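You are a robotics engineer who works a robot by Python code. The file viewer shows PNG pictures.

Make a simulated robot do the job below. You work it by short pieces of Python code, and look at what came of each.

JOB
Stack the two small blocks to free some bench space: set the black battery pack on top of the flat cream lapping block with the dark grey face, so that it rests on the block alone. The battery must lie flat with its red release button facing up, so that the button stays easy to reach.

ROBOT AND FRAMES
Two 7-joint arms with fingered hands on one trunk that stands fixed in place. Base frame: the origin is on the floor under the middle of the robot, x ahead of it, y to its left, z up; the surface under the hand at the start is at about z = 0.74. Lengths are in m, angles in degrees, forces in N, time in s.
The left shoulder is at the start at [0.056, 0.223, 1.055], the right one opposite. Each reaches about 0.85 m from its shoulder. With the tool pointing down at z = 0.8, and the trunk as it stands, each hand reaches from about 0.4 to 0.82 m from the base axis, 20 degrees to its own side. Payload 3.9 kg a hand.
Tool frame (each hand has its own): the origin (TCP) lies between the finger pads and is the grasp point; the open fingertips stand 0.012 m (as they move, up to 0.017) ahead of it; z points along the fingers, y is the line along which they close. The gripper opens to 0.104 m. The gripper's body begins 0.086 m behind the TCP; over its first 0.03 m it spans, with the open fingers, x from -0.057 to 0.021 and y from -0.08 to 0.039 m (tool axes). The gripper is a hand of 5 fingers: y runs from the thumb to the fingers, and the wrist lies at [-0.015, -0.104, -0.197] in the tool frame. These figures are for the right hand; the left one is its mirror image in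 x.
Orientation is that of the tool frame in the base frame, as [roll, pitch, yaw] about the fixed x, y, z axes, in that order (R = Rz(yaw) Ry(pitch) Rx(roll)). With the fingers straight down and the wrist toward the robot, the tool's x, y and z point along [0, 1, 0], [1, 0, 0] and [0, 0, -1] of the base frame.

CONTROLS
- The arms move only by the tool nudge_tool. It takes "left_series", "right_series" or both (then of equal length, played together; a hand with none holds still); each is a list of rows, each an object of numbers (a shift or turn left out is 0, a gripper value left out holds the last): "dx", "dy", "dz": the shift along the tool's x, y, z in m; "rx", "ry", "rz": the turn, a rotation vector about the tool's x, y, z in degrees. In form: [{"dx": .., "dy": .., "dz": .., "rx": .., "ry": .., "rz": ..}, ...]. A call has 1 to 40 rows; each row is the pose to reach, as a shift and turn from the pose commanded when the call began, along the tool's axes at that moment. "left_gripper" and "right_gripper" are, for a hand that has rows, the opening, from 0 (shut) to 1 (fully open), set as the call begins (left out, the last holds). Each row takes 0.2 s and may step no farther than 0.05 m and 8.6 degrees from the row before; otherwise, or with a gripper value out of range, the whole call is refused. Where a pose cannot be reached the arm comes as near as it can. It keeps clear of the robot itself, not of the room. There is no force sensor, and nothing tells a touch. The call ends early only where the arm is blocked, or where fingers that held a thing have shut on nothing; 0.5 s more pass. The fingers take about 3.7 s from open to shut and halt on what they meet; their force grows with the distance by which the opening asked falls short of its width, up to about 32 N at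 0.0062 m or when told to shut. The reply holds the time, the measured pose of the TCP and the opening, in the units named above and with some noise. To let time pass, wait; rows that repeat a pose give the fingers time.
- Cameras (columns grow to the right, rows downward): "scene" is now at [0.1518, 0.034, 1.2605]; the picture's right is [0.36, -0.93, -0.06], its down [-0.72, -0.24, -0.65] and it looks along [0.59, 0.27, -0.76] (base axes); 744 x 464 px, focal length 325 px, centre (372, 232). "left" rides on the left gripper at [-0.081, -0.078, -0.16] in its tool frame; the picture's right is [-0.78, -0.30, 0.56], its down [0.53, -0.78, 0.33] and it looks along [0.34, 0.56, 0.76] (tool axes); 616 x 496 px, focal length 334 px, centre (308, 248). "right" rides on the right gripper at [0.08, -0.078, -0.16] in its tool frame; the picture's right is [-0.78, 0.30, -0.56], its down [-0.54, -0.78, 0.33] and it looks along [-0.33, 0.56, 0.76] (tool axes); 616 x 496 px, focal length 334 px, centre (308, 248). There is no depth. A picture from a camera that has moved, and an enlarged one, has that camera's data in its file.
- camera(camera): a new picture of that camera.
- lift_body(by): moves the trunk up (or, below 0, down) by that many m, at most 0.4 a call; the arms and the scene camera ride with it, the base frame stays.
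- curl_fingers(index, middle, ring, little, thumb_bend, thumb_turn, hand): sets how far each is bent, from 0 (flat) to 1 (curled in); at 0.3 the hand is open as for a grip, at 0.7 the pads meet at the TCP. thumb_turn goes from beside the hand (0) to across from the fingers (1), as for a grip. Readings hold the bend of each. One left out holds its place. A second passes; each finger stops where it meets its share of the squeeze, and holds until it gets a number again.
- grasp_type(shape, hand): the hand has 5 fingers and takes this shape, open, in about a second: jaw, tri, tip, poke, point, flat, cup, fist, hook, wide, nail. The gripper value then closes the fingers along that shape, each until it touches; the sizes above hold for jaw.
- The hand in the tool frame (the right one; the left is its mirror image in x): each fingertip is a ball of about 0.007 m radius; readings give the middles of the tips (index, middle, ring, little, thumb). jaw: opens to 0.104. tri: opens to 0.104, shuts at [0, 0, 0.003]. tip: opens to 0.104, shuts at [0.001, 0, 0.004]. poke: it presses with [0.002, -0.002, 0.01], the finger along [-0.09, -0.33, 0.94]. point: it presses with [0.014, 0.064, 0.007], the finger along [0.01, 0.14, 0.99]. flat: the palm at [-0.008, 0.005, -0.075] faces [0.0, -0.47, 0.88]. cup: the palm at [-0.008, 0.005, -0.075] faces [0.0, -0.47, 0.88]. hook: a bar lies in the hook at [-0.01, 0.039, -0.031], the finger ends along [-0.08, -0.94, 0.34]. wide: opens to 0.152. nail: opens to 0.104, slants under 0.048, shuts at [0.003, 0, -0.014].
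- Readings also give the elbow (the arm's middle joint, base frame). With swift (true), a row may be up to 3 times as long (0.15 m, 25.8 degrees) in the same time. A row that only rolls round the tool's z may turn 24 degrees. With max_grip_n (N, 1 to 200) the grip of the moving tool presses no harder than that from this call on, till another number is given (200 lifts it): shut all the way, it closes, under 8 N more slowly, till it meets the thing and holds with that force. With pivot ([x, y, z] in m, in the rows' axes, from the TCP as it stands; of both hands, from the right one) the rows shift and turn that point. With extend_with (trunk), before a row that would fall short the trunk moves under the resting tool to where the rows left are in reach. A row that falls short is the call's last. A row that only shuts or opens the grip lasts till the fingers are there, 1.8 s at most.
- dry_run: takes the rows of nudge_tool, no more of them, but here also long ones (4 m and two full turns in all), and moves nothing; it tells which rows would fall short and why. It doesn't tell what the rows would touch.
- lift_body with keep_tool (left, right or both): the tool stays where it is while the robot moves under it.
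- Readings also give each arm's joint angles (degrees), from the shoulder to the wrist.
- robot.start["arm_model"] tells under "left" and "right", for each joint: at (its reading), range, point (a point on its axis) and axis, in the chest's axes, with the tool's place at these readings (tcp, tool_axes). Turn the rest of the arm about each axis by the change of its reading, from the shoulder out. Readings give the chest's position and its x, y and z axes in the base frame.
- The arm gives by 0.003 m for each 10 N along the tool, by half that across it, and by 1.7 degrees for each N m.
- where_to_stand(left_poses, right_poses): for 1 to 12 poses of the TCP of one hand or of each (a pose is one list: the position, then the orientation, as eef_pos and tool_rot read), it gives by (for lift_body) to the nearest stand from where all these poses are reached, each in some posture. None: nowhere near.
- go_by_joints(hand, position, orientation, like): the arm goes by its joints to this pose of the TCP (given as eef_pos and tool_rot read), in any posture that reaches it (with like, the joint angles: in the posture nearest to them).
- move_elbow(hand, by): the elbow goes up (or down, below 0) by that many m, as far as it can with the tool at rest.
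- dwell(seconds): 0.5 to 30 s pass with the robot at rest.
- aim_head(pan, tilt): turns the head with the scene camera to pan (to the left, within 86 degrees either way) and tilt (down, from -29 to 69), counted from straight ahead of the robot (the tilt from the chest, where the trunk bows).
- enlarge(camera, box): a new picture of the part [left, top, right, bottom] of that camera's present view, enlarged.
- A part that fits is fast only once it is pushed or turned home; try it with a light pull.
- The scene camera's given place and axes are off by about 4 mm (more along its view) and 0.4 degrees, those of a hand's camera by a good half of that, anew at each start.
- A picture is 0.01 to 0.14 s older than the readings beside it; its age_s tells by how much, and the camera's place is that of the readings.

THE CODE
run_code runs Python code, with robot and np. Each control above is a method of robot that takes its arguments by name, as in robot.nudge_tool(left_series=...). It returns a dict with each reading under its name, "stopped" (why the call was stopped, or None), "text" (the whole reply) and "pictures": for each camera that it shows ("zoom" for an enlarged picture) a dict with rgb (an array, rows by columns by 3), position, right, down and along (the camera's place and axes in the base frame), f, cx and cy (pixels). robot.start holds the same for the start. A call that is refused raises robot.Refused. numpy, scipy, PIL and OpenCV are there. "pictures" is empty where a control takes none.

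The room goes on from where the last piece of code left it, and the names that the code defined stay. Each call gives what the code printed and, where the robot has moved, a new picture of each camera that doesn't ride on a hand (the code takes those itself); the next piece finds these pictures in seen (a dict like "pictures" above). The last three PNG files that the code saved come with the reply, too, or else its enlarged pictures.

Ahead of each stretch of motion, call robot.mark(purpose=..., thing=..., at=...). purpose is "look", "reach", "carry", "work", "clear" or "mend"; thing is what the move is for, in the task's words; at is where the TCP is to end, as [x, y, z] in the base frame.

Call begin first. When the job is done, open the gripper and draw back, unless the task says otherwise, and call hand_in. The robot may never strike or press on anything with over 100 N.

Request:
begin()

```text
The code runs in /workdir/runs/start0.
time: 0.0
left_eef_pos: [0.3543, 0.5099, 0.943]
left_tool_rot: [-179.9, 0.0, 90.0]
left_width: 0.1037
left_shape: jaw
left_bend: [0.3, 0.3, 0.3, 0.3, 0.3, 0.97]
left_fingertips: [[-0.0053, 0.0578, 0.0033], [0.0107, 0.0588, 0.0041], [0.0281, 0.0602, 0.0], [0.0432, 0.0565, -0.0182], [0.0011, -0.0587, 0.0012]]
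left_joint angles: [1.9, 62.0, 53.4, 116.3, 74.4, -103.2, 3.2]
left_elbow: [0.0529, 0.5224, 0.9176]
right_eef_pos: [0.5025, 0.0429, 1.0435]
right_tool_rot: [-179.9, 0.2, 90.0]
right_width: 0.1038
right_shape: jaw
right_bend: [0.3, 0.3, 0.3, 0.3, 0.3, 0.97]
right_fingertips: [[0.006, 0.0583, 0.0042], [-0.0111, 0.0601, 0.0037], [-0.0281, 0.0586, 0.0001], [-0.0437, 0.0574, -0.0195], [0.0002, -0.0587, 0.0018]]
right_joint angles: [119.6, 11.4, -80.0, 93.8, -106.0, 97.4, -100.0]
right_elbow: [0.3582, -0.2674, 1.1702]
trunk travel left (down, up): [-0.178, 0.213]
chest position: [0.0184, 0.003, 1.0613]
chest axes: [[0.9867, 0.0, -0.1625], [-0.0004, 1.0, -0.0022], [0.1625, 0.0023, 0.9867]]
head pan, tilt: [21.3, 40.9]
at 0 s; pictures: scene
```

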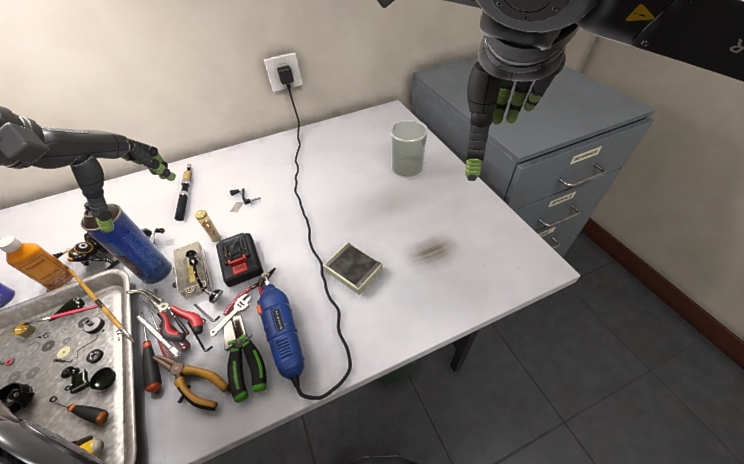

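```python
from PIL import Image
import json
s=robot.start
print({k:v for k,v in s.items() if k not in('pictures','text')})
p=s['pictures']['scene']
print({k:v for k,v in p.items() if k!='rgb'})
z1=robot.enlarge(camera='scene',box=[180,200,304,310])
z2=robot.enlarge(camera='scene',box=[300,220,410,310])
z3=robot.enlarge(camera='scene',box=[100,150,420,420])
for z in (z1,z2,z3): print({k:(v if k!='rgb' else v.shape) for k,v in z['pictures']['zoom'].items()})
```

```text
{'stopped': None, 'time': 0.0, 'left_eef_pos': [0.3543, 0.5099, 0.943], 'left_tool_rot': [-179.9, 0.0, 90.0], 'left_width': 0.1037, 'left_shape': 'jaw', 'left_bend': [0.3, 0.3, 0.3, 0.3, 0.3, 0.97], 'left_fingertips': [[-0.0053, 0.0578, 0.0033], [0.0107, 0.0588, 0.0041], [0.0281, 0.0602, 0.0], [0.0432, 0.0565, -0.0182], [0.0011, -0.0587, 0.0012]], 'left_joint angles': [1.9, 62.0, 53.4, 116.3, 74.4, -103.2, 3.2], 'left_elbow': [0.0529, 0.5224, 0.9176], 'right_eef_pos': [0.5025, 0.0429, 1.0435], 'right_tool_rot': [-179.9, 0.2, 90.0], 'right_width': 0.1038, 'right_shape': 'jaw', 'right_bend': [0.3, 0.3, 0.3, 0.3, 0.3, 0.97], 'right_fingertips': [[0.006, 0.0583, 0.0042], [-0.0111, 0.0601, 0.0037], [-0.0281, 0.0586, 0.0001], [-0.0437, 0.0574, -0.0195], [0.0002, -0.0587, 0.0018]], 'right_joint angles': [119.6, 11.4, -80.0, 93.8, -106.0, 97.4, -100.0], 'right_elbow': [0.3582, -0.2674, 1.1702], 'trunk travel left (down, up)': [-0.178, 0.213], 'chest position': [0.0184, 0.003, 1.0613], 'chest axes': [[0.9867, 0.0, -0.1625], [-0.0004, 1.0, -0.0022], [0.1625, 0.0023, 0.9867]], 'head pan, tilt': [21.3, 40.9], 'arm_model': {'left': {'at': [1.85, 62.01, 53.39, 116.34, 74.38, -103.18, 3.15], 'range': [[-66.0, 170.0], [-23.0, 147.0], [-147.0, 147.0], [2.0, 144.0], [-164.0, 164.0], [-115.0, 115.0], [-172.0, 172.0]], 'point':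 [[0.0387, 0.1512, 0.0008], [0.0387, 0.2207, 0.001], [0.0402, 0.3076, -0.0449], [0.0552, 0.5178, -0.1375], [0.1095, 0.5316, -0.0561], [0.2135, 0.5201, 0.1209], [0.2533, 0.5202, 0.083]], 'axis': [[0.0004, -1.0, -0.0022], [0.9994, 0.0003, 0.0334], [-0.0154, -0.8841, 0.4671], [0.82, -0.2785, -0.5001], [-0.506, 0.0559, -0.8607], [-0.037, -0.9984, -0.0431], [-0.7237, -0.003, 0.6901]], 'slides': [False, False, False, False, False, False, False], 'tcp': [0.3487, 0.5058, -0.0568], 'tool_axes': [[-0.0009, 1.0, 0.0033], [0.9867, 0.0004, 0.1626], [0.1626, 0.0035, -0.9867]]}, 'right': {'at': [119.58, 11.37, -80.0, 93.83, -106.02, 97.35, -99.99], 'range': [[-66.0, 170.0], [-23.0, 147.0], [-147.0, 147.0], [2.0, 144.0], [-164.0, 164.0], [-115.0, 115.0], [-172.0, 172.0]], 'point': [[0.0388, -0.1559, 0.0001], [0.0389, -0.2254, 0.0], [0.1226, -0.2448, 0.0476], [0.3197, -0.2709, 0.1637], [0.3392, -0.1791, 0.1946], [0.3445, 0.0216, 0.239], [0.3842, 0.0217, 0.2011]], 'axis': [[0.0004, -1.0, -0.0022], [0.4946, 0.0021, -0.8691], [0.8521, -0.1978, 0.4845], [-0.5168, -0.1722, 0.8386], [0.0253, 0.976, 0.2161], [-0.6799, 0.1753, -0.712], [0.7236, 0.0029, -0.6902]], 'slides': [False, False, False, False, False, False, False], 'tcp': [0.4795, 0.0373, 0.0614], 'tool_axes': [[-0.0008, 1.0, 0.0033], [0.9867, 0.0003, 0.1625], [0.1625, 0.0034, -0.9867]]}}}
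{'position': array([0.1518, 0.034 , 1.2605]), 'right': array([ 0.3591, -0.9316, -0.057 ]), 'down': array([-0.7242, -0.2396, -0.6467]), 'along': array([ 0.5888,  0.2735, -0.7606]), 'f': 325.1, 'cx': 372.0, 'cy': 232.0, 'age_s': 0.032}
{'position': array([0.1518, 0.034 , 1.2605]), 'right': array([ 0.3591, -0.9316, -0.057 ]), 'down': array([-0.7242, -0.2396, -0.6467]), 'along': array([ 0.5888,  0.2735, -0.7606]), 'f': 1371.2, 'cx': 920.4, 'cy': 135.0, 'age_s': 0.032, 'rgb': (464, 744, 3)}
{'position': array([0.1518, 0.034 , 1.2605]), 'right': array([ 0.3591, -0.9316, -0.057 ]), 'down': array([-0.7242, -0.2396, -0.6467]), 'along': array([ 0.5888,  0.2735, -0.7606]), 'f': 1675.9, 'cx': 459.6, 'cy': 61.9, 'age_s': 0.032, 'rgb': (464, 744, 3)}
{'position': array([0.1518, 0.034 , 1.2605]), 'right': array([ 0.3591, -0.9316, -0.057 ]), 'down': array([-0.7242, -0.2396, -0.6467]), 'along': array([ 0.5888,  0.2735, -0.7606]), 'f': 558.6, 'cx': 564.5, 'cy': 140.9, 'age_s': 0.032, 'rgb': (464, 744, 3)}
at 0 s; pictures: 002_zoom.png, 003_zoom.png, 004_zoom.png
```

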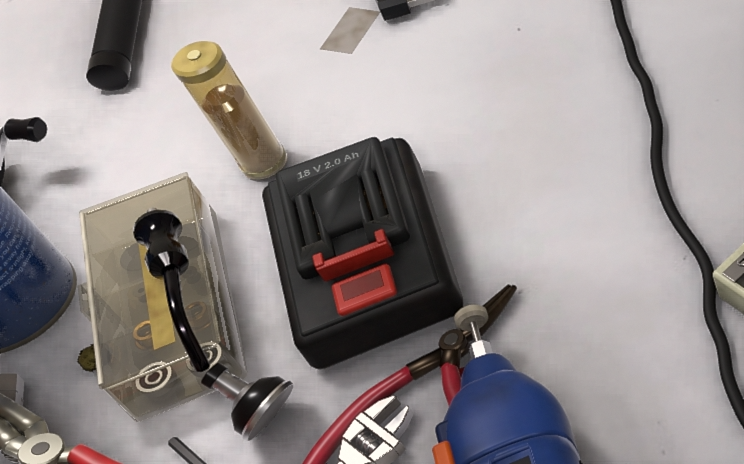

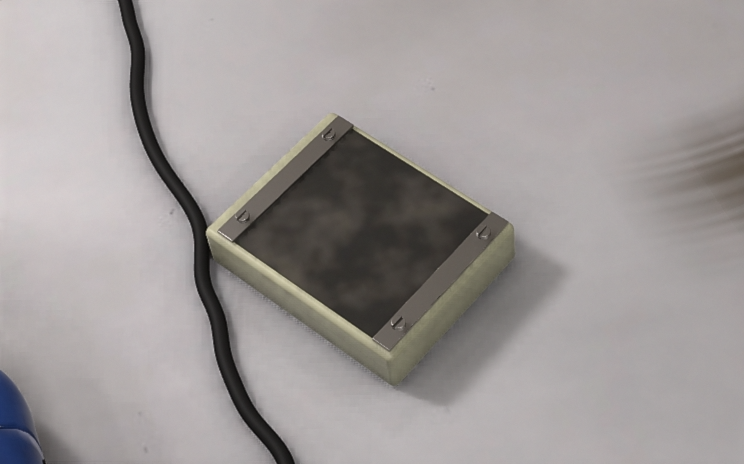

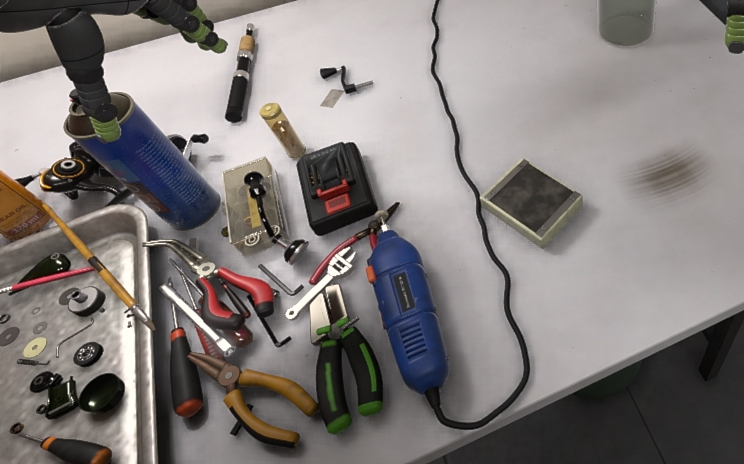

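```python
Z1=z1['pictures']['zoom'];Z2=z2['pictures']['zoom'];Z3=z3['pictures']['zoom']
L0=robot.camera(camera='left')['pictures']['left']
R0=robot.camera(camera='right')['pictures']['right']
Image.fromarray(L0['rgb']).save('l0.png');Image.fromarray(R0['rgb']).save('r0.png')
def ray(p,u,v):
    d=p['along']+p['right']*(u-p['cx'])/p['f']+p['down']*(v-p['cy'])/p['f']
    return np.array(p['position']),d/np.linalg.norm(d)
def onz(p,u,v,z):
    o,d=ray(p,u,v); return o+d*(z-o[2])/d[2]
def proj(p,X):
    d=np.array(X)-p['position']
    a=d@p['along']; return np.array([p['cx']+p['f']*(d@p['right'])/a,p['cy']+p['f']*(d@p['down'])/a])
def tri(*obs):
    A=np.zeros((3,3));b=np.zeros(3)
    for p,u,v in obs:
        o,d=ray(p,u,v);M=np.eye(3)-np.outer(d,d);A+=M;b+=M@o
    X=np.linalg.solve(A,b)
    return X,[np.round(proj(p,X)-[u,v],1) for p,u,v in obs]
np.set_printoptions(precision=4,suppress=True)
for uv in [(210,255),(395,386),(515,258)]: print('blk bottom',onz(Z2,*uv,0.74))
for uv in [(206,231),(391,358),(514,224),(333,112)]: print('blk top',onz(Z2,*uv,0.765))
for uv in [(315,368),(464,310)]: print('bat bot',onz(Z1,*uv,0.74))
for uv in [(297,340),(448,288),(402,137),(263,180)]: print('bat top',onz(Z1,*uv,0.775))
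```

```text
blk bottom [0.4363 0.2762 0.74  ]
blk bottom [0.408 0.189 0.74 ]
blk bottom [0.4722 0.1673 0.74  ]
blk top [0.4315 0.2706 0.765 ]
blk top [0.4052 0.1869 0.765 ]
blk top [0.4704 0.1662 0.765 ]
blk top [0.4968 0.2491 0.765 ]
bat bot [0.341  0.4306 0.74  ]
bat bot [0.3898 0.3832 0.74  ]
bat top [0.3371 0.4201 0.775 ]
bat top [0.3812 0.373  0.775 ]
bat top [0.4483 0.4443 0.775 ]
bat top [0.4046 0.4923 0.775 ]
at 0 s; pictures: l0.png, r0.png
```

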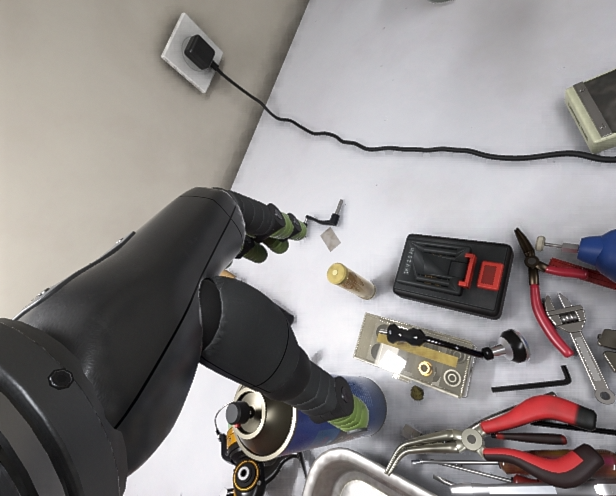

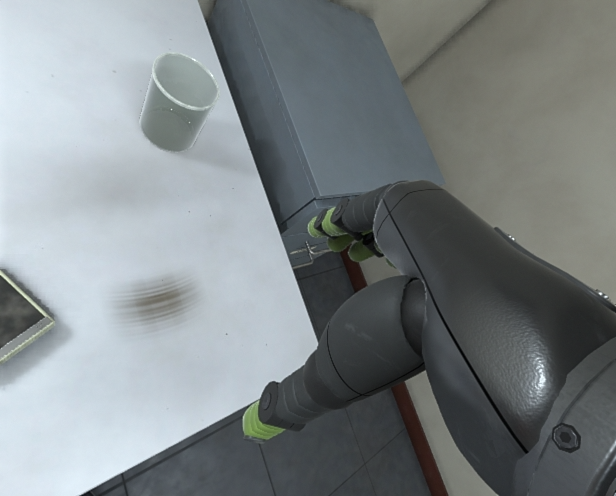

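```python
LZ1=robot.enlarge(camera='left',box=[380,215,530,335])['pictures']['zoom']
SZ1=robot.enlarge(camera='scene',box=[180,220,304,297])['pictures']['zoom']
LZ2=robot.enlarge(camera='left',box=[200,180,600,496])['pictures']['zoom']
print({k:v for k,v in L0.items() if k!='rgb'})
```

```text
{'position': array([0.2762, 0.4307, 1.1054]), 'right': array([-0.296 , -0.7767, -0.5561]), 'down': array([-0.7783,  0.5336, -0.331 ]), 'along': array([ 0.5538,  0.3347, -0.7624]), 'f': 333.8, 'cx': 308.0, 'cy': 248.0, 'age_s': 0.029}
at 0 s; pictures: 007_zoom.png, 008_zoom.png, 009_zoom.png
```

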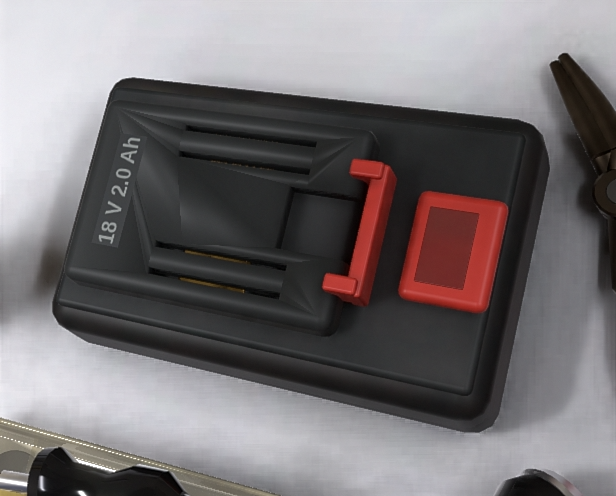

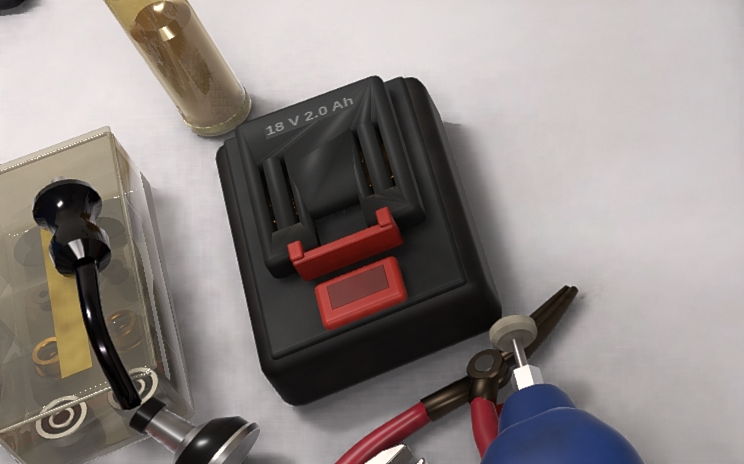

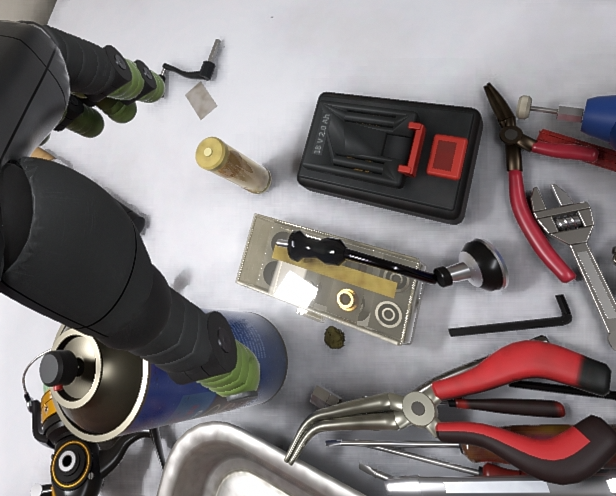

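```python
for n,a,b in [('btn fr',(431,207),(383,266)),('btn nr',(479,214),(389,288)),('btn nl',(464,290),(333,308)),('btn fl',(414,281),(327,286)),
 ('deck nr',(526,137),(466,283)),('deck nl',(471,394),(273,357)),('plier tip',(563,55),(575,288)),('latch r',(363,166),(384,212)),('latch l',(337,283),(295,246)),
 ('text h',(136,140),(353,100)),('text 1',(107,242),(267,132))]:
    print(n,*tri((LZ1,*a),(SZ1,*b)))
print('vial top',tri((LZ2,208,152),(Z1,194,54)))
print('paper',tri((LZ2,201,82),(Z1,379,11)),tri((LZ2,203,119),(Z1,320,49)),tri((LZ2,217,105),(Z1,351,54)))
print('box top corners',tri((LZ2,256,213),(Z1,187,173)),tri((LZ2,236,282),(Z1,81,211)),tri((LZ2,402,345),(Z1,102,388)))
print('knob',tri((LZ2,490,264),(Z1,263,405)),tri((LZ2,296,243),(Z1,157,228)))
print('dremel tip',tri((LZ2,524,105),(Z1,470,317)))
print('can top',tri((LZ2,56,367),(Z3,74,99)))
```

```text
btn fr [0.3866 0.4154 0.7651] [array([ 5.4, 10.6]), array([ 4.7, -7.4])]
btn nr [0.3799 0.4081 0.7655] [array([ 5.4, 10.6]), array([ 4.7, -7.3])]
btn nl [0.3669 0.42   0.7661] [array([4.2, 8.8]), array([ 4.1, -5.8])]
btn fl [0.3737 0.4275 0.7654] [array([4.5, 9.5]), array([ 4.4, -6.3])]
deck nr [0.3923 0.3899 0.7597] [array([ 5.5, 10.1]), array([ 4.3, -7.2])]
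deck nl [0.3479 0.4312 0.7603] [array([3.9, 8.8]), array([ 4.4, -5.4])]
plier tip [0.413  0.3693 0.7381] [array([ 5.8, 10. ]), array([ 4.1, -7.6])]
latch r [0.4007 0.4223 0.7724] [array([4.7, 9. ]), array([ 3.8, -6.5])]
latch l [0.3797 0.4414 0.7724] [array([3.8, 8.1]), array([ 3.7, -5.5])]
text h [0.4382 0.4635 0.7695] [array([3.9, 7. ]), array([ 2.8, -5.7])]
text 1 [0.4174 0.4829 0.7696] [array([4.2, 8.6]), array([ 3.8, -6.5])]
vial top (array([0.4396, 0.5397, 0.8133]), [array([1.6, 2.9]), array([ 2. , -4.4])])
paper (array([0.5516, 0.5491, 0.7337]), [array([1.2, 1.7]), array([ 0.9, -3.5])]) (array([0.5146, 0.5609, 0.7357]), [array([1.4, 2.1]), array([ 1.4, -3.9])]) (array([0.5194, 0.5443, 0.7334]), [array([1.8, 2.9]), array([ 1.8, -5.3])])
box top corners (array([0.4044, 0.5426, 0.7636]), [array([1.1, 2.9]), array([ 2.7, -3.9])]) (array([0.3687, 0.5775, 0.7621]), [array([0.6, 2.4]), array([ 2.6, -2.7])]) (array([0.2948, 0.4952, 0.7633]), [array([0.8, 2.9]), array([ 3.1, -2.6])])
knob (array([0.3155, 0.4315, 0.7518]), [array([1.3, 3.2]), array([ 3.1, -3.3])]) (array([0.3688, 0.5228, 0.7738]), [array([1.5, 4.3]), array([ 4.3, -5.1])])
dremel tip (array([0.3824, 0.3661, 0.7589]), [array([2.8, 5. ]), array([ 3.9, -6.5])])
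can top (array([0.3274, 0.6126, 0.9146]), [array([-0. , 10.8]), array([ 4.7, -2.9])])
at 0 s; pictures: none, as the robot has not moved
```

```python
import cv2
from scipy.spatial.transform import Rotation as Rot
S0=s['pictures']['scene']
for uv in [(580,277),(195,462),(398,100)]: print('edge',onz(S0,*uv,0.737))
def topview(p,z,x0,x1,y0,y1,res=0.0005):
    xs=np.arange(x1,x0,-res);ys=np.arange(y1,y0,-res)
    X,Y=np.meshgrid(xs,ys,indexing='ij')
    D=np.stack([X,Y,np.full_like(X,z)],-1)-p['position']
    a=D@p['along'];u=p['cx']+p['f']*(D@p['right'])/a;v=p['cy']+p['f']*(D@p['down'])/a
    im=cv2.remap(np.ascontiguousarray(p['rgb']),(u-0.5).astype('f4'),(v-0.5).astype('f4'),cv2.INTER_LINEAR)
    for x in np.arange(np.ceil(x0/0.05)*0.05,x1,0.05):
        r=int((x1-x)/res);cv2.line(im,(0,r),(im.shape[1],r),(0,255,255),1);cv2.putText(im,'%.2f'%x,(2,r-2),0,0.4,(255,0,255),1)
    for y in np.arange(np.ceil(y0/0.05)*0.05,y1,0.05):
        c=int((y1-y)/res);cv2.line(im,(c,0),(c,im.shape[0]),(0,255,255),1);cv2.putText(im,'%.2f'%y,(c+2,12),0,0.4,(255,0,255),1)
    return im
Image.fromarray(topview(Z3,0.76,0.2,0.6,0.1,0.7)).save('top.png')
Z4=robot.enlarge(camera='scene',box=[0,170,220,320])['pictures']['zoom']
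Image.fromarray(Z4['rgb']).save('z4.png')
LZ3=robot.enlarge(camera='left',box=[200,340,400,496])['pictures']['zoom']
Image.fromarray(LZ3['rgb']).save('lz3.png')
print(robot.where_to_stand(left_poses=[[0.403,0.446,0.757,180,0,47.1],[0.451,0.218,0.785,180,0,72.6],[0.403,0.446,0.86,180,0,47.1]])['text'])
```

```text
edge [ 0.5759 -0.176   0.737 ]
edge [0.0993 0.3035 0.737 ]
edge [1.1013 0.3426 0.737 ]
by: 0.0
at 0 s; pictures: scene, top.png, z4.png, lz3.png
```

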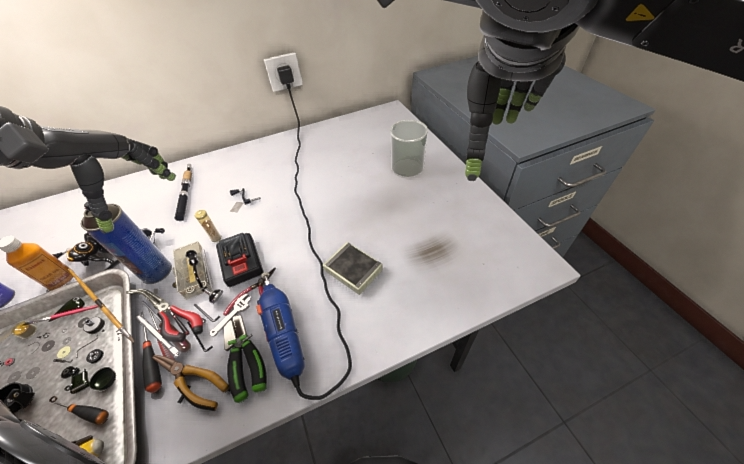

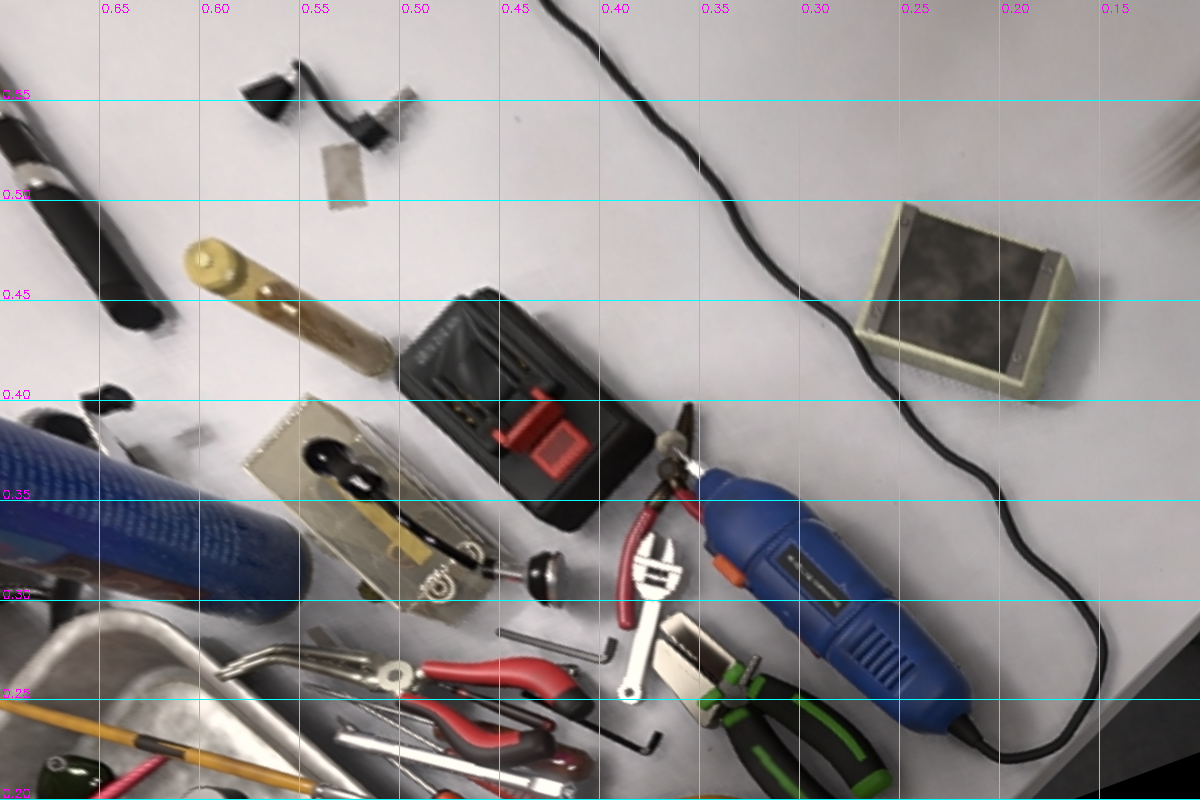

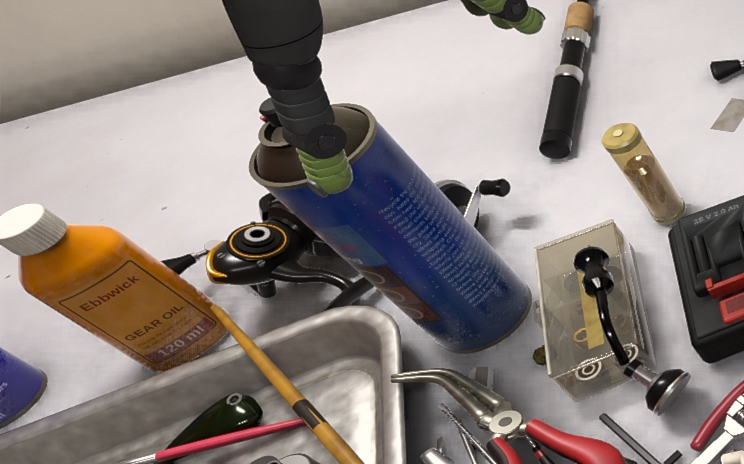

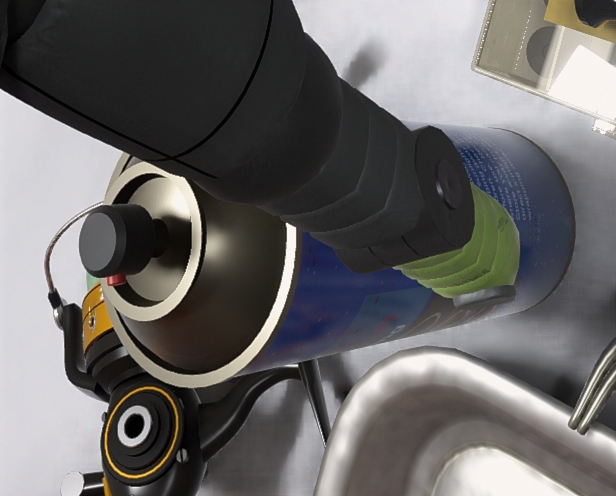

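```python
def Rm(rpy): return Rot.from_euler('xyz',rpy,degrees=True)
cmd={'p':np.array(s['left_eef_pos']),'R':Rm(s['left_tool_rot'])}
def rows_from(poses):
    out=[]
    for P,R in poses:
        d=cmd['R'].inv().apply(np.array(P)-cmd['p']);r=(cmd['R'].inv()*R).as_rotvec(degrees=True)
        out.append(dict(zip(['dx','dy','dz','rx','ry','rz'],[float(x) for x in (*d,*r)])))
    return out
def ss(t): return t*t*(3-2*t)
def line(P,R,n):
    rv=(cmd['R'].inv()*R).as_rotvec()
    return [(cmd['p']+(np.array(P)-cmd['p'])*ss(i/n),cmd['R']*Rot.from_rotvec(rv*ss(i/n))) for i in range(1,n+1)]
def show(r):
    for k in ['stopped','time','left_eef_pos','left_tool_rot','left_width','left_bend','left_fingertips','left_joint angles','left_elbow','chest position']: print(k,r.get(k))
def go(poses,**kw):
    r=robot.nudge_tool(left_series=rows_from(poses),**kw)
    cmd['p'],cmd['R']=np.array(poses[-1][0]),poses[-1][1]
    show(r);return r
def toolR(yaw,tilt): return Rm([180,0,yaw])*Rot.from_euler('y',tilt,degrees=True)
for t in (0,4): print(t,'wrist',np.array([0.403,0.446,0.758])+toolR(47.1,t).apply([0.015,-0.104,-0.197]))
RG=toolR(47.1,4)
pre=line([0.403,0.446,0.825],RG,9)
d=robot.dry_run(left_series=rows_from(pre+[([0.403,0.446,0.757],RG),([0.403,0.446,0.84],RG),([0.451,0.218,0.84],toolR(72.6,4)),([0.451,0.218,0.78],toolR(72.6,4))]))
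print(d['text'])
```

```text
0 wrist [0.337  0.5278 0.955 ]
4 wrist [0.3276 0.5177 0.9556]
every row is in reach
left fingertips at the last pose, as now bent (base frame): [[0.504, 0.194, 0.78], [0.51, 0.21, 0.78], [0.516, 0.226, 0.785], [0.517, 0.24, 0.805], [0.394, 0.235, 0.781]]
at 0 s; pictures: scene
```

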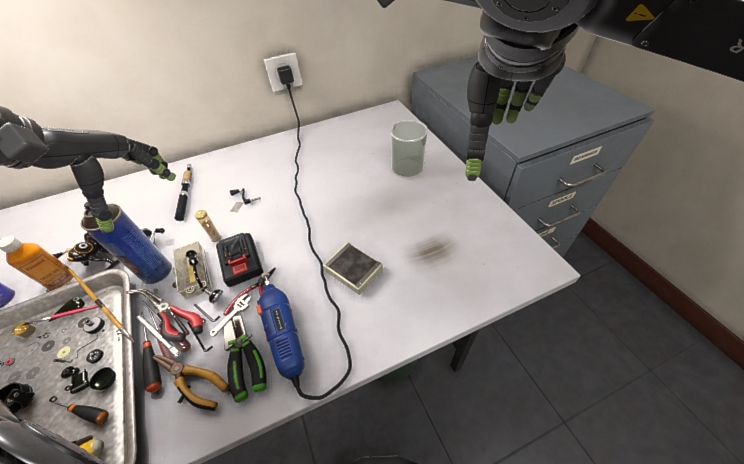

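```python
am=s['arm_model']['left'];Cp=np.array(s['chest position']);CA=np.array(s['chest axes']).T
def fk(q,Cp=Cp,CA=CA):
    pts=np.array(am['point']+[am['tcp']]);ax=np.array(am['axis']);T=np.array(am['tool_axes']).T
    for i in range(7):
        R=Rot.from_rotvec(ax[i]/np.linalg.norm(ax[i])*np.radians(q[i]-am['at'][i])).as_matrix()
        pts[i+1:]=(pts[i+1:]-pts[i])@R.T+pts[i];ax[i+1:]=ax[i+1:]@R.T;T=R@T
    return pts@CA.T+Cp,ax@CA.T,CA@T
def ik(q,P,R):
    q=np.array(q,float)
    for _ in range(30):
        pts,ax,T=fk(q)
        e=np.r_[P-pts[-1],(R*Rot.from_matrix(T).inv()).as_rotvec()]
        J=np.array([np.r_[np.cross(ax[i],pts[-1]-pts[i]),ax[i]] for i in range(7)]).T
        q+=np.degrees(np.linalg.pinv(J)@e)*0.5
    return q
q=am['at']
for P,R in pre+[([0.403,0.446,0.79],RG),([0.403,0.446,0.757],RG)]:
    q=ik(q,np.array(P),R);pts,_,_=fk(q);print(np.round(q),pts[3],pts[5])
U=np.array([np.cos(np.radians(47.1)),np.sin(np.radians(47.1)),0]);V=np.array([-U[1],U[0],0]);C=np.array([0.403,0.446,0])
def uv(X): return np.round([(X-C)@U,(X-C)@V,X[2]],4)
for n,a,z in [('R edge',(200,85),0.755),('R edge',(480,115),0.755),('L bot',(120,354),0.737),('L bot',(440,428),0.737),('far',(80,200),0.755),('near',(528,290),0.738)]: print(n,uv(onz(LZ1,*a,z)))
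```

```text
[   2.   61.   53.  116.   74. -102.    1.] [0.0491 0.5185 0.9113] [0.252  0.525  1.1363]
[   1.   60.   51.  116.   75. -100.   -2.] [0.0482 0.5159 0.9063] [0.2574 0.525  1.1253]
[  1.  59.  49. 115.  76. -98.  -7.] [0.0472 0.5126 0.9   ] [0.2659 0.5249 1.1095]
[  1.  58.  45. 115.  78. -95. -14.] [0.0469 0.5094 0.8942] [0.277  0.5246 1.0908]
[  1.  57.  42. 113.  79. -93. -21.] [0.0477 0.5069 0.8899] [0.2899 0.5236 1.0713]
[  2.  57.  37. 112.  81. -91. -27.] [0.0501 0.5054 0.8872] [0.3032 0.5221 1.0529]
[  3.  57.  34. 110.  82. -89. -33.] [0.0534 0.5045 0.8856] [0.3153 0.5203 1.0374]
[  4.  57.  31. 109.  83. -88. -37.] [0.0566 0.504  0.8848] [0.3239 0.5187 1.0268]
[  4.  57.  29. 108.  83. -88. -38.] [0.0579 0.5039 0.8846] [0.3272 0.518  1.0228]
[  2.  54.  28. 107.  81. -85. -42.] [0.0494 0.4938 0.8693] [0.3272 0.518  0.9878]
[  0.  51.  26. 106.  78. -82. -45.] [0.0425 0.4844 0.8567] [0.3272 0.518  0.9548]
R edge [ 0.031  -0.0377  0.755 ]
R edge [-0.0359 -0.0383  0.755 ]
L bot [0.0398 0.0357 0.737 ]
L bot [-0.0392  0.0345  0.737 ]
far [ 0.0549 -0.0006  0.755 ]
near [-0.051  -0.0022  0.738 ]
at 0 s; pictures: none, as the robot has not moved
```

```python
robot.mark(purpose='reach',thing='black battery pack',at=[0.404,0.446,0.757])
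r=go(line([0.404,0.446,0.82],RG,9),left_gripper=0.86)
L1=robot.camera(camera='left')['pictures']['left']
Image.fromarray(L1['rgb']).save('l1.png')
c=proj(L1,[0.404,0.446,0.755]);print(c)
LZ4=robot.enlarge(camera='left',box=[int(c[0]-110),int(c[1]-88),int(c[0]+110),int(c[1]+88)])['pictures']['zoom']
Image.fromarray(LZ4['rgb']).save('lz4.png')
```

```text
stopped None
time 2.8
left_eef_pos [0.4022, 0.4453, 0.8229]
left_tool_rot [179.8, -4.1, 47.2]
left_width 0.0898
left_bend [0.35, 0.35, 0.35, 0.38, 0.36, 0.98]
left_fingertips [[-0.0062, 0.0526, 0.0038], [0.0113, 0.052, 0.0037], [0.0259, 0.0532, -0.0001], [0.042, 0.0488, -0.0147], [-0.0006, -0.0531, 0.0023]]
left_joint angles [0.1, 59.9, 30.2, 109.3, 85.7, -84.0, -37.5]
left_elbow [0.0461, 0.5085, 0.896]
chest position [0.0187, 0.0028, 1.0608]
[369.5942 327.5617]
at 3 s; pictures: scene, l1.png, lz4.png
```

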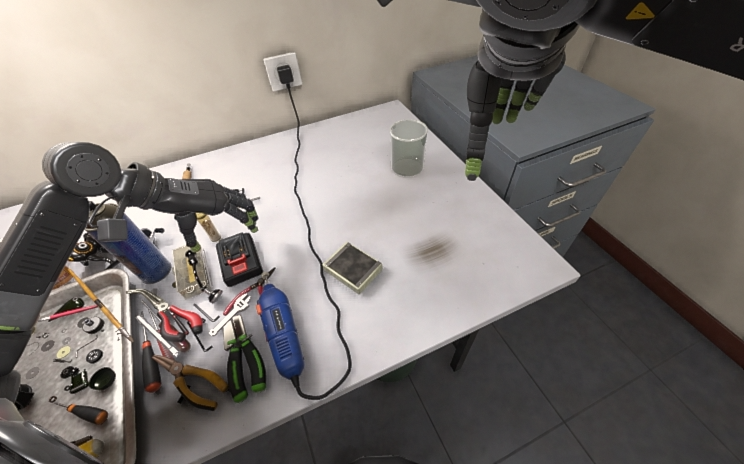

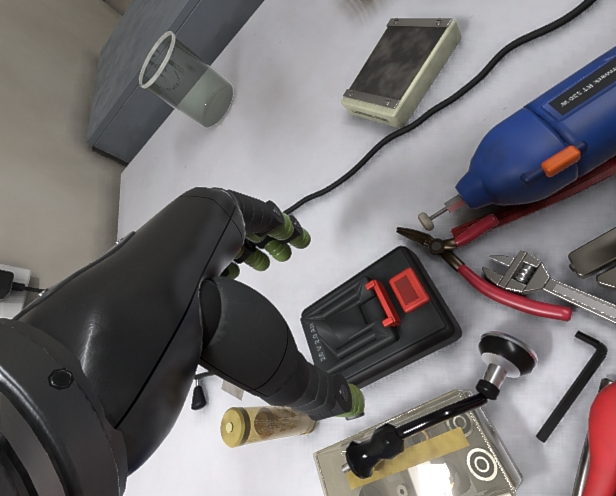

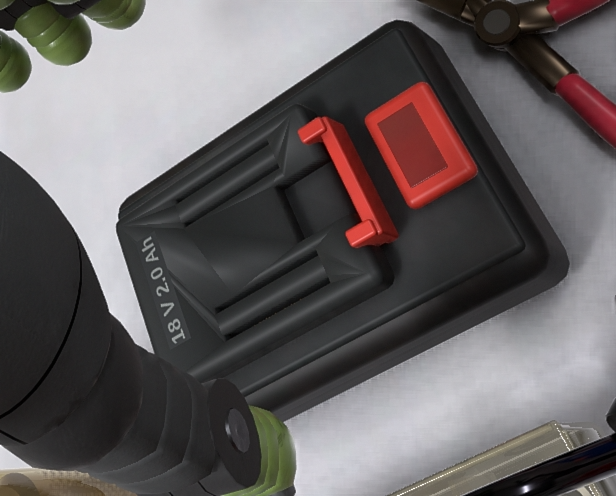

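```python
rr=robot.enlarge(camera='left',box=[325,10,475,130]);LZ5=rr['pictures']['zoom'];print(rr['text'])
LZ6=robot.enlarge(camera='left',box=[380,190,616,380])['pictures']['zoom']
LZ7=robot.enlarge(camera='left',box=[300,300,616,496])['pictures']['zoom']
for p in (L1,LZ4,LZ5): print({k:v for k,v in p.items() if k!='rgb'})
print(LZ5['position']-RG.apply([-0.081,-0.078,-0.16]), L0['position']-Rm(s['left_tool_rot']).apply([-0.081,-0.078,-0.16]))
```

```text
4.11 times; it has an f, cx and cy of its own
{'position': array([0.2831, 0.4303, 0.9778]), 'right': array([-0.7137, -0.3396, -0.6126]), 'down': array([-0.19  ,  0.9357, -0.2973]), 'along': array([ 0.6742, -0.0959, -0.7323]), 'f': 333.8, 'cx': 308.0, 'cy': 248.0, 'age_s': 0.025}
{'position': array([0.2831, 0.4303, 0.9778]), 'right': array([-0.7137, -0.3396, -0.6126]), 'down': array([-0.19  ,  0.9357, -0.2973]), 'along': array([ 0.6742, -0.0959, -0.7323]), 'f': 934.5, 'cx': 137.2, 'cy': 26.8, 'age_s': 0.025}
{'position': array([0.2831, 0.4303, 0.9778]), 'right': array([-0.7137, -0.3396, -0.6126]), 'down': array([-0.19  ,  0.9357, -0.2973]), 'along': array([ 0.6742, -0.0959, -0.7323]), 'f': 1370.7, 'cx': -69.8, 'cy': 979.0, 'age_s': 0.025}
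[0.4028 0.4446 0.8238] [0.3539 0.5117 0.9453]
at 3 s; pictures: 020_zoom.png, 021_zoom.png, 022_zoom.png
```

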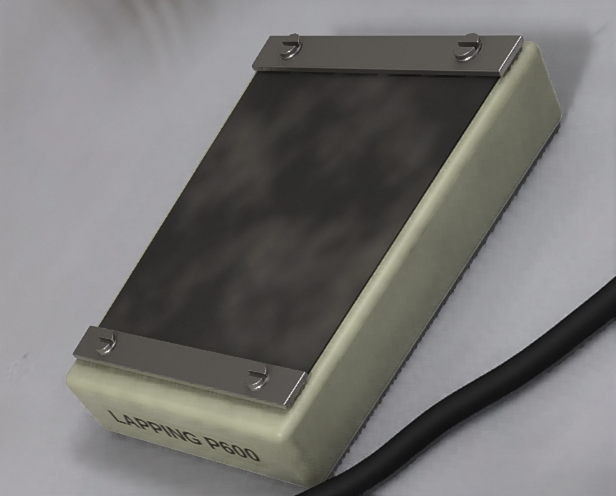

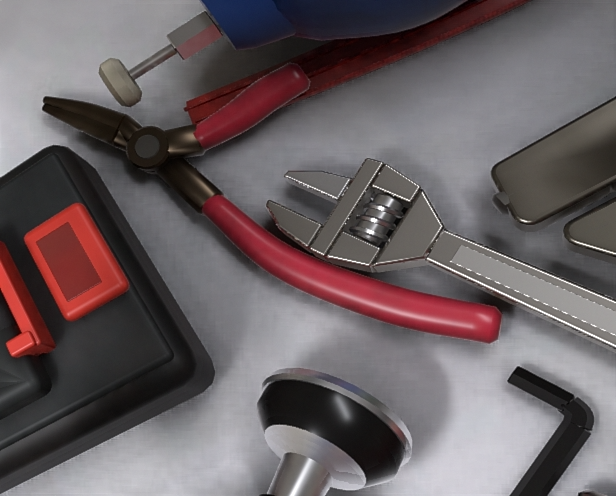

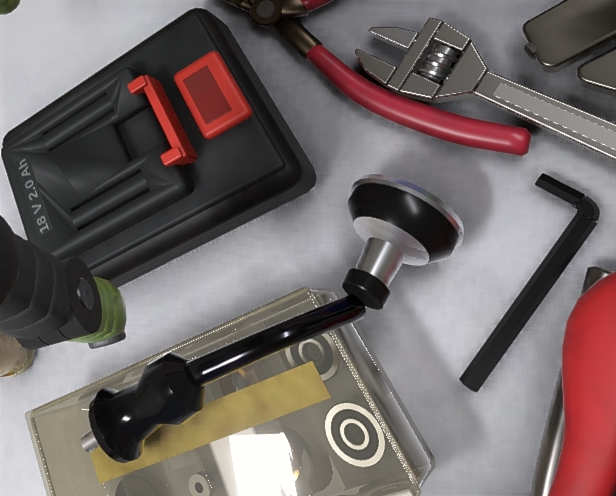

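```python
from scipy.optimize import least_squares
F={
'btn fr':[(LZ1,431,207),(SZ1,383,266),(LZ4,376,123)],
'btn nr':[(LZ1,479,214),(SZ1,389,288),(LZ4,412,101)],
'btn nl':[(LZ1,464,290),(SZ1,333,308),(LZ4,448,168)],
'btn fl':[(LZ1,414,281),(SZ1,327,286),(LZ4,411,187)],
'deck nr':[(LZ1,526,137),(SZ1,466,283),(LZ4,396,28)],
'deck nl':[(LZ1,471,394),(SZ1,273,357),(LZ4,524,249)],
'latch r':[(LZ1,363,166),(SZ1,384,212),(LZ4,311,130)],
'latch l':[(LZ1,337,283),(SZ1,295,246),(LZ4,359,233)],
'text 1':[(LZ1,107,242),(SZ1,267,132),(LZ4,180,341)],
'plier tip':[(LZ1,560,57),(SZ1,572,287),(LZ6,44,104)],
'pivot':[(LZ2,510,134),(SZ1,484,363),(LZ6,147,146)],
'allen':[(LZ7,469,386),(LZ2,450,332),(Z1,173,441)],
'bearing':[(LZ7,354,433),(LZ2,389,314),(SZ1,62,417)],
'box c':[(LZ7,27,413),(LZ2,256,213),(SZ1,108,127)],
'vial':[(LZ2,208,152),(Z1,194,54),(L1,229,427)],
'paper1':[(LZ2,201,82),(Z1,379,11)],'paper2':[(LZ2,203,119),(Z1,320,49),(L1,241,401)],'paper3':[(LZ2,217,105),(Z1,351,54)],
's fr':[(LZ5,290,44),(Z2,484,233)],'s nr':[(LZ5,468,44),(Z2,398,323)],'s fl':[(LZ5,105,343),(Z2,329,134)],'s nl':[(LZ5,258,377),(Z2,242,217)],
'c fr':[(LZ5,269,36),(Z2,508,221)],'c nr':[(LZ5,523,36),(Z2,388,349)],'c fl':[(LZ5,74,355),(Z2,339,116)],'c nl':[(LZ5,287,405),(Z2,218,232)],
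}
def camid(p): return 0 if p['position'][2]>1.23 else 1
def corr(p,x):
    e=x[6*camid(p):6*camid(p)+6];A=np.array([p['right'],p['down'],p['along']]).T
    A2=A@Rot.from_rotvec(e[3:]).as_matrix()
    q=dict(p);q['position']=p['position']+A@e[:3];q['right'],q['down'],q['along']=A2.T;return q
def BA(F):
    names=list(F);X0=np.array([tri(*F[n])[0] for n in names])
    sig=np.r_[0.003,0.003,0.005,[np.radians(0.3)]*3,0.0017,0.0017,0.003,[np.radians(0.17)]*3]
    def res(x):
        o=list(x[:12]/sig)
        for i,n in enumerate(names):
            for p,u,v in F[n]: o+=list((proj(corr(p,x),x[12+3*i:15+3*i])-[u,v])/(p['f']/330*0.5))
        return np.array(o)
    so=least_squares(res,np.r_[np.zeros(12),X0.ravel()],x_scale=0.001)
    print('cam',so.x[:12],'rms',np.sqrt(np.mean(so.fun[12:]**2)),np.abs(so.fun).max())
    return so.x[:12],{n:so.x[12+3*i:15+3*i] for i,n in enumerate(names)}
ce,PT=BA(F)
for n in PT: print(n,PT[n],uv(PT[n]))
```

```text
cam [-0.0002 -0.0024 -0.0015  0.0023 -0.0012 -0.0044  0.0027  0.0012 -0.0047
  0.0006  0.0017  0.0013] rms 0.44825609271176303 1.576889362780231
btn fr [0.3824 0.4116 0.7745] [-0.0392 -0.0083  0.7745]
btn nr [0.3757 0.4044 0.7745] [-0.0491 -0.0083  0.7745]
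btn nl [0.3628 0.4166 0.7741] [-0.0489  0.0095  0.7741]
btn fl [0.3694 0.4235 0.7745] [-0.0393  0.0093  0.7745]
deck nr [0.3881 0.3868 0.7688] [-0.0535 -0.0294  0.7688]
deck nl [0.344  0.4278 0.7683] [-0.0534  0.0308  0.7683]
latch r [0.3958 0.4184 0.7799] [-0.0251 -0.0136  0.7799]
latch l [0.3751 0.4372 0.7806] [-0.0254  0.0145  0.7806]
text 1 [0.4123 0.4781 0.7784] [0.0299 0.015  0.7784]
plier tip [0.4085 0.3676 0.7461] [-0.0537 -0.0574  0.7461]
pivot [0.3725 0.3761 0.7504] [-0.072  -0.0253  0.7504]
allen [0.2897 0.4672 0.7437] [-0.0616  0.0974  0.7437]
bearing [0.3107 0.492  0.7504] [-0.0291  0.0989  0.7504]
box c [0.399  0.5362 0.7731] [0.0634 0.0644 0.7731]
vial [0.4338 0.5332 0.8218] [0.0849 0.0368 0.8218]
paper1 [0.5441 0.5432 0.7429] [ 0.1672 -0.0372  0.7429]
paper2 [0.5085 0.5566 0.7436] [ 0.1528 -0.002   0.7436]
paper3 [0.5127 0.5384 0.7431] [ 0.1424 -0.0175  0.7431]
s fr [0.467  0.1769 0.7661] [-0.1536 -0.23    0.7661]
s nr [0.4215 0.1915 0.7666] [-0.1738 -0.1868  0.7666]
s fl [0.4901 0.2487 0.7656] [-0.0852 -0.1981  0.7656]
s nl [0.4444 0.2631 0.7658] [-0.1057 -0.1548  0.7658]
c fr [0.4753 0.1709 0.7647] [-0.1523 -0.2402  0.7647]
c nr [0.4112 0.1912 0.7648] [-0.1811 -0.1795  0.7648]
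c fl [0.5002 0.2493 0.7639] [-0.0779 -0.2051  0.7639]
c nl [0.4364 0.2693 0.764 ] [-0.1067 -0.1447  0.764 ]
at 3 s; pictures: none, as the robot has not moved
```

```python
def tipsW(r,h='left'): return np.array(r[h+'_eef_pos'])+Rm(r[h+'_tool_rot']).apply(np.array(r[h+'_fingertips']))
def draw(p,Xs,rad=0.007):
    im=p['rgb'].copy()
    for q,col in ((p,(255,0,0)),(corr(p,ce),(0,255,255))):
        for X in Xs:
            c=proj(q,X);R_=q['f']*rad/((X-q['position'])@q['along'])
            cv2.circle(im,(int(c[0]),int(c[1])),int(R_),col,1)
    return im
TW=tipsW(r);print(TW)
A=robot.enlarge(camera='left',box=[200,215,460,425])['pictures']['zoom']
B=robot.enlarge(camera='scene',box=[160,190,284,267])['pictures']['zoom']
Cc=robot.enlarge(camera='scene',box=[420,80,590,186])['pictures']['zoom']
Image.fromarray(draw(A,TW)).resize((1232,992),Image.LANCZOS).save('a.png');Image.fromarray(draw(B,TW)).save('b.png');Image.fromarray(draw(Cc,tipsW(r,'right'))).save('c.png')
print(A['position'],B['position'],B['along'])
```

```text
[[0.4368 0.4052 0.8188]
 [0.4482 0.4184 0.8202]
 [0.4588 0.4281 0.825 ]
 [0.4657 0.4421 0.8407]
 [0.363  0.4811 0.8204]]
[0.2831 0.4303 0.9778] [0.1523 0.0337 1.2599] [ 0.5882  0.2734 -0.7611]
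at 3 s; pictures: a.png, b.png, c.png
```

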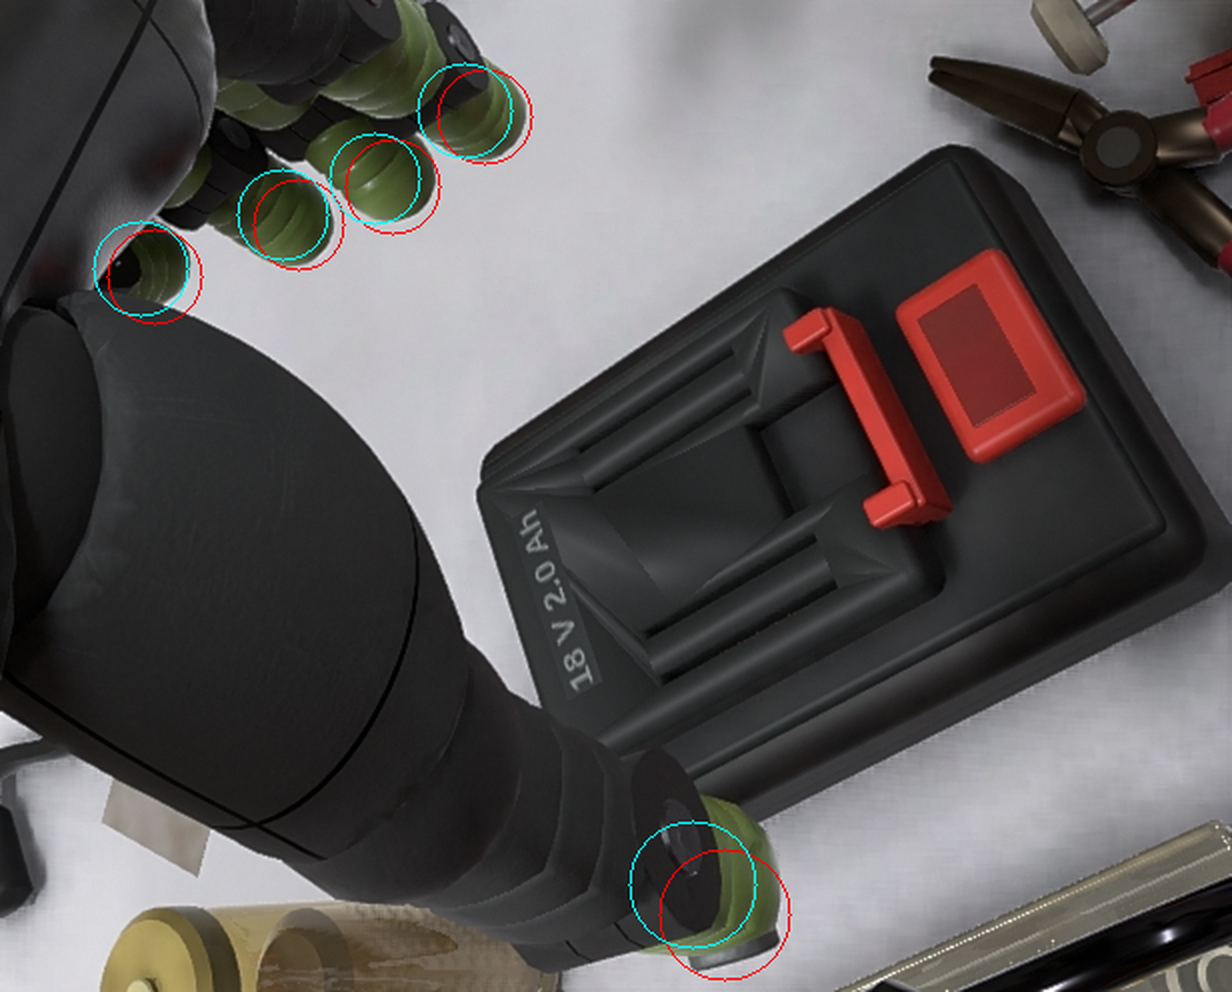

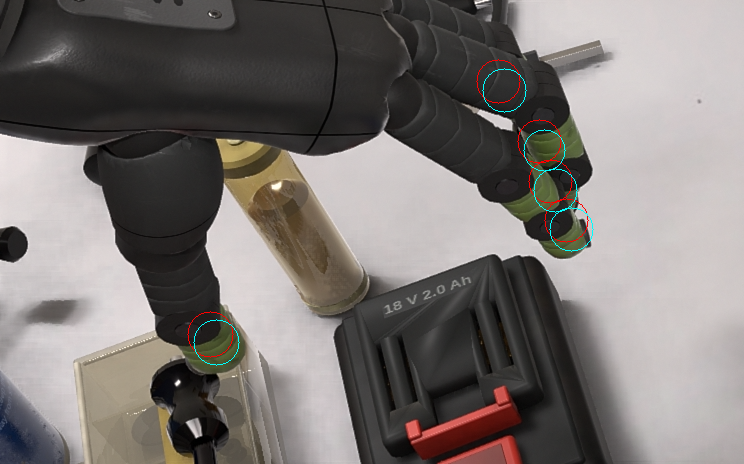

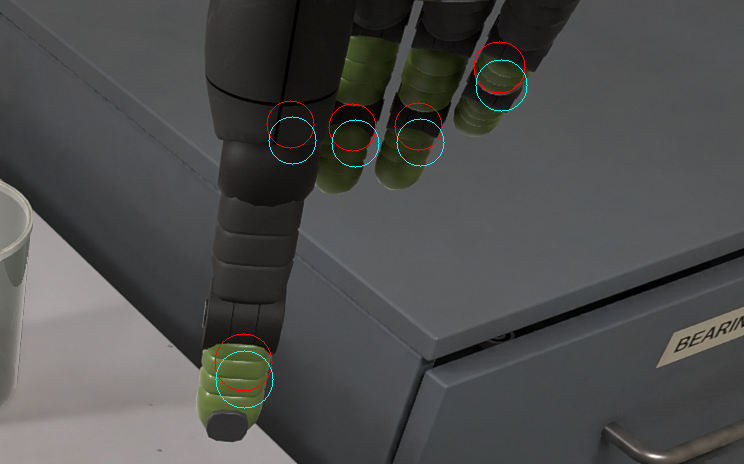

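```python
print(r['right_eef_pos'],r['right_tool_rot'],r['right_fingertips'])
TR=tipsW(r,'right')
K=[(A,480/2,113/2,TW[0]),(A,385/2,176/2,TW[1]),(A,287/2,219/2,TW[2]),(A,146/2,266/2,TW[3]),(A,716/2,893/2,TW[4]),
   (B,563,237,TW[0]),(B,215,350,TW[4]),(Cc,339,169,TR[1]),(Cc,399,164,TR[2]),(Cc,478,113,TR[3]),(Cc,229,405,TR[4])]
def BA2(F,K,ks=0.0012,pri=1.0):
    names=list(F);X0=np.array([tri(*F[n])[0] for n in names])
    sig=pri*np.r_[0.004,0.004,0.006,[np.radians(0.4)]*3,0.0022,0.0022,0.0035,[np.radians(0.22)]*3]
    def res(x):
        o=list(x[:12]/sig)
        for p,u,v,X in K:
            q=corr(p,x);o+=list((proj(q,X)-[u,v])/p['f']*((X-q['position'])@q['along'])/ks)
        for i,n in enumerate(names):
            for p,u,v in F[n]: o+=list((proj(corr(p,x),x[12+3*i:15+3*i])-[u,v])/(p['f']/330*0.5))
        return np.array(o)
    so=least_squares(res,np.r_[np.zeros(12),X0.ravel()],x_scale=0.001)
    print('cam',so.x[:12],'\nK',np.round(so.fun[12:12+2*len(K)],1),'rms',np.sqrt(np.mean(so.fun[12+2*len(K):]**2)))
    return so.x[:12],{n:so.x[12+3*i:15+3*i] for i,n in enumerate(names)}
for KK in (K[:7],K):
    ce,PT=BA2(F,KK)
    for n in ['deck nr','deck nl','text 1','paper2','allen','box c','c fr','c nl']: print(n,PT[n],uv(PT[n]))
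```

```text
[0.5022, 0.0428, 1.0434] [-179.9, 0.2, 90.0] [[0.006, 0.0583, 0.0042], [-0.0111, 0.0601, 0.0037], [-0.0281, 0.0586, 0.0001], [-0.0437, 0.0574, -0.0195], [0.0002, -0.0587, 0.0018]]
cam [ 0.0013 -0.0049 -0.0046  0.0006 -0.0003 -0.0047  0.0009  0.0015 -0.0052
  0.0038  0.0039 -0.0005] 
K [-0.8  0.1 -0.3  0.7  0.6 -0.   0.4  0.5 -1.1 -0.7  1.4 -0.8 -0.  -1. ] rms 0.458160985197256
deck nr [0.3893 0.3865 0.7689] [-0.0529 -0.0305  0.7689]
deck nl [0.345  0.4278 0.7683] [-0.0528  0.0301  0.7683]
text 1 [0.4136 0.4783 0.7785] [0.0309 0.0142 0.7785]
paper2 [0.5103 0.5569 0.7431] [ 0.1543 -0.0031  0.7431]
allen [0.2904 0.4673 0.7437] [-0.0611  0.097   0.7437]
box c [0.4002 0.5366 0.7732] [0.0644 0.0637 0.7732]
c fr [0.4767 0.1691 0.7656] [-0.1526 -0.2424  0.7656]
c nl [0.4378 0.2681 0.7645] [-0.1066 -0.1465  0.7645]
cam [ 0.0002 -0.0075 -0.009  -0.0019  0.0041 -0.0074  0.0007  0.0015 -0.0052
  0.0038  0.0038 -0.0023] 
K [-0.6  0.  -0.1  0.6  0.8 -0.2  0.6  0.4 -1.  -0.7  1.1 -0.4  0.1 -0.9
 -0.4 -0.7  0.5  0.5  0.4 -0.3 -0.5 -0.7] rms 0.4590053706738896
deck nr [0.3898 0.3864 0.7684] [-0.0526 -0.0309  0.7684]
deck nl [0.3453 0.4278 0.7679] [-0.0526  0.0299  0.7679]
text 1 [0.4141 0.4785 0.7779] [0.0314 0.014  0.7779]
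paper2 [0.5116 0.5578 0.7416] [ 0.1558 -0.0035  0.7416]
allen [0.2904 0.4673 0.7429] [-0.061   0.097   0.7429]
box c [0.4005 0.537  0.7725] [0.0649 0.0637 0.7725]
c fr [0.4784 0.1678 0.7648] [-0.1525 -0.2446  0.7648]
c nl [0.4388 0.2675 0.7638] [-0.1064 -0.1478  0.7638]
at 3 s; pictures: none, as the robot has not moved
```

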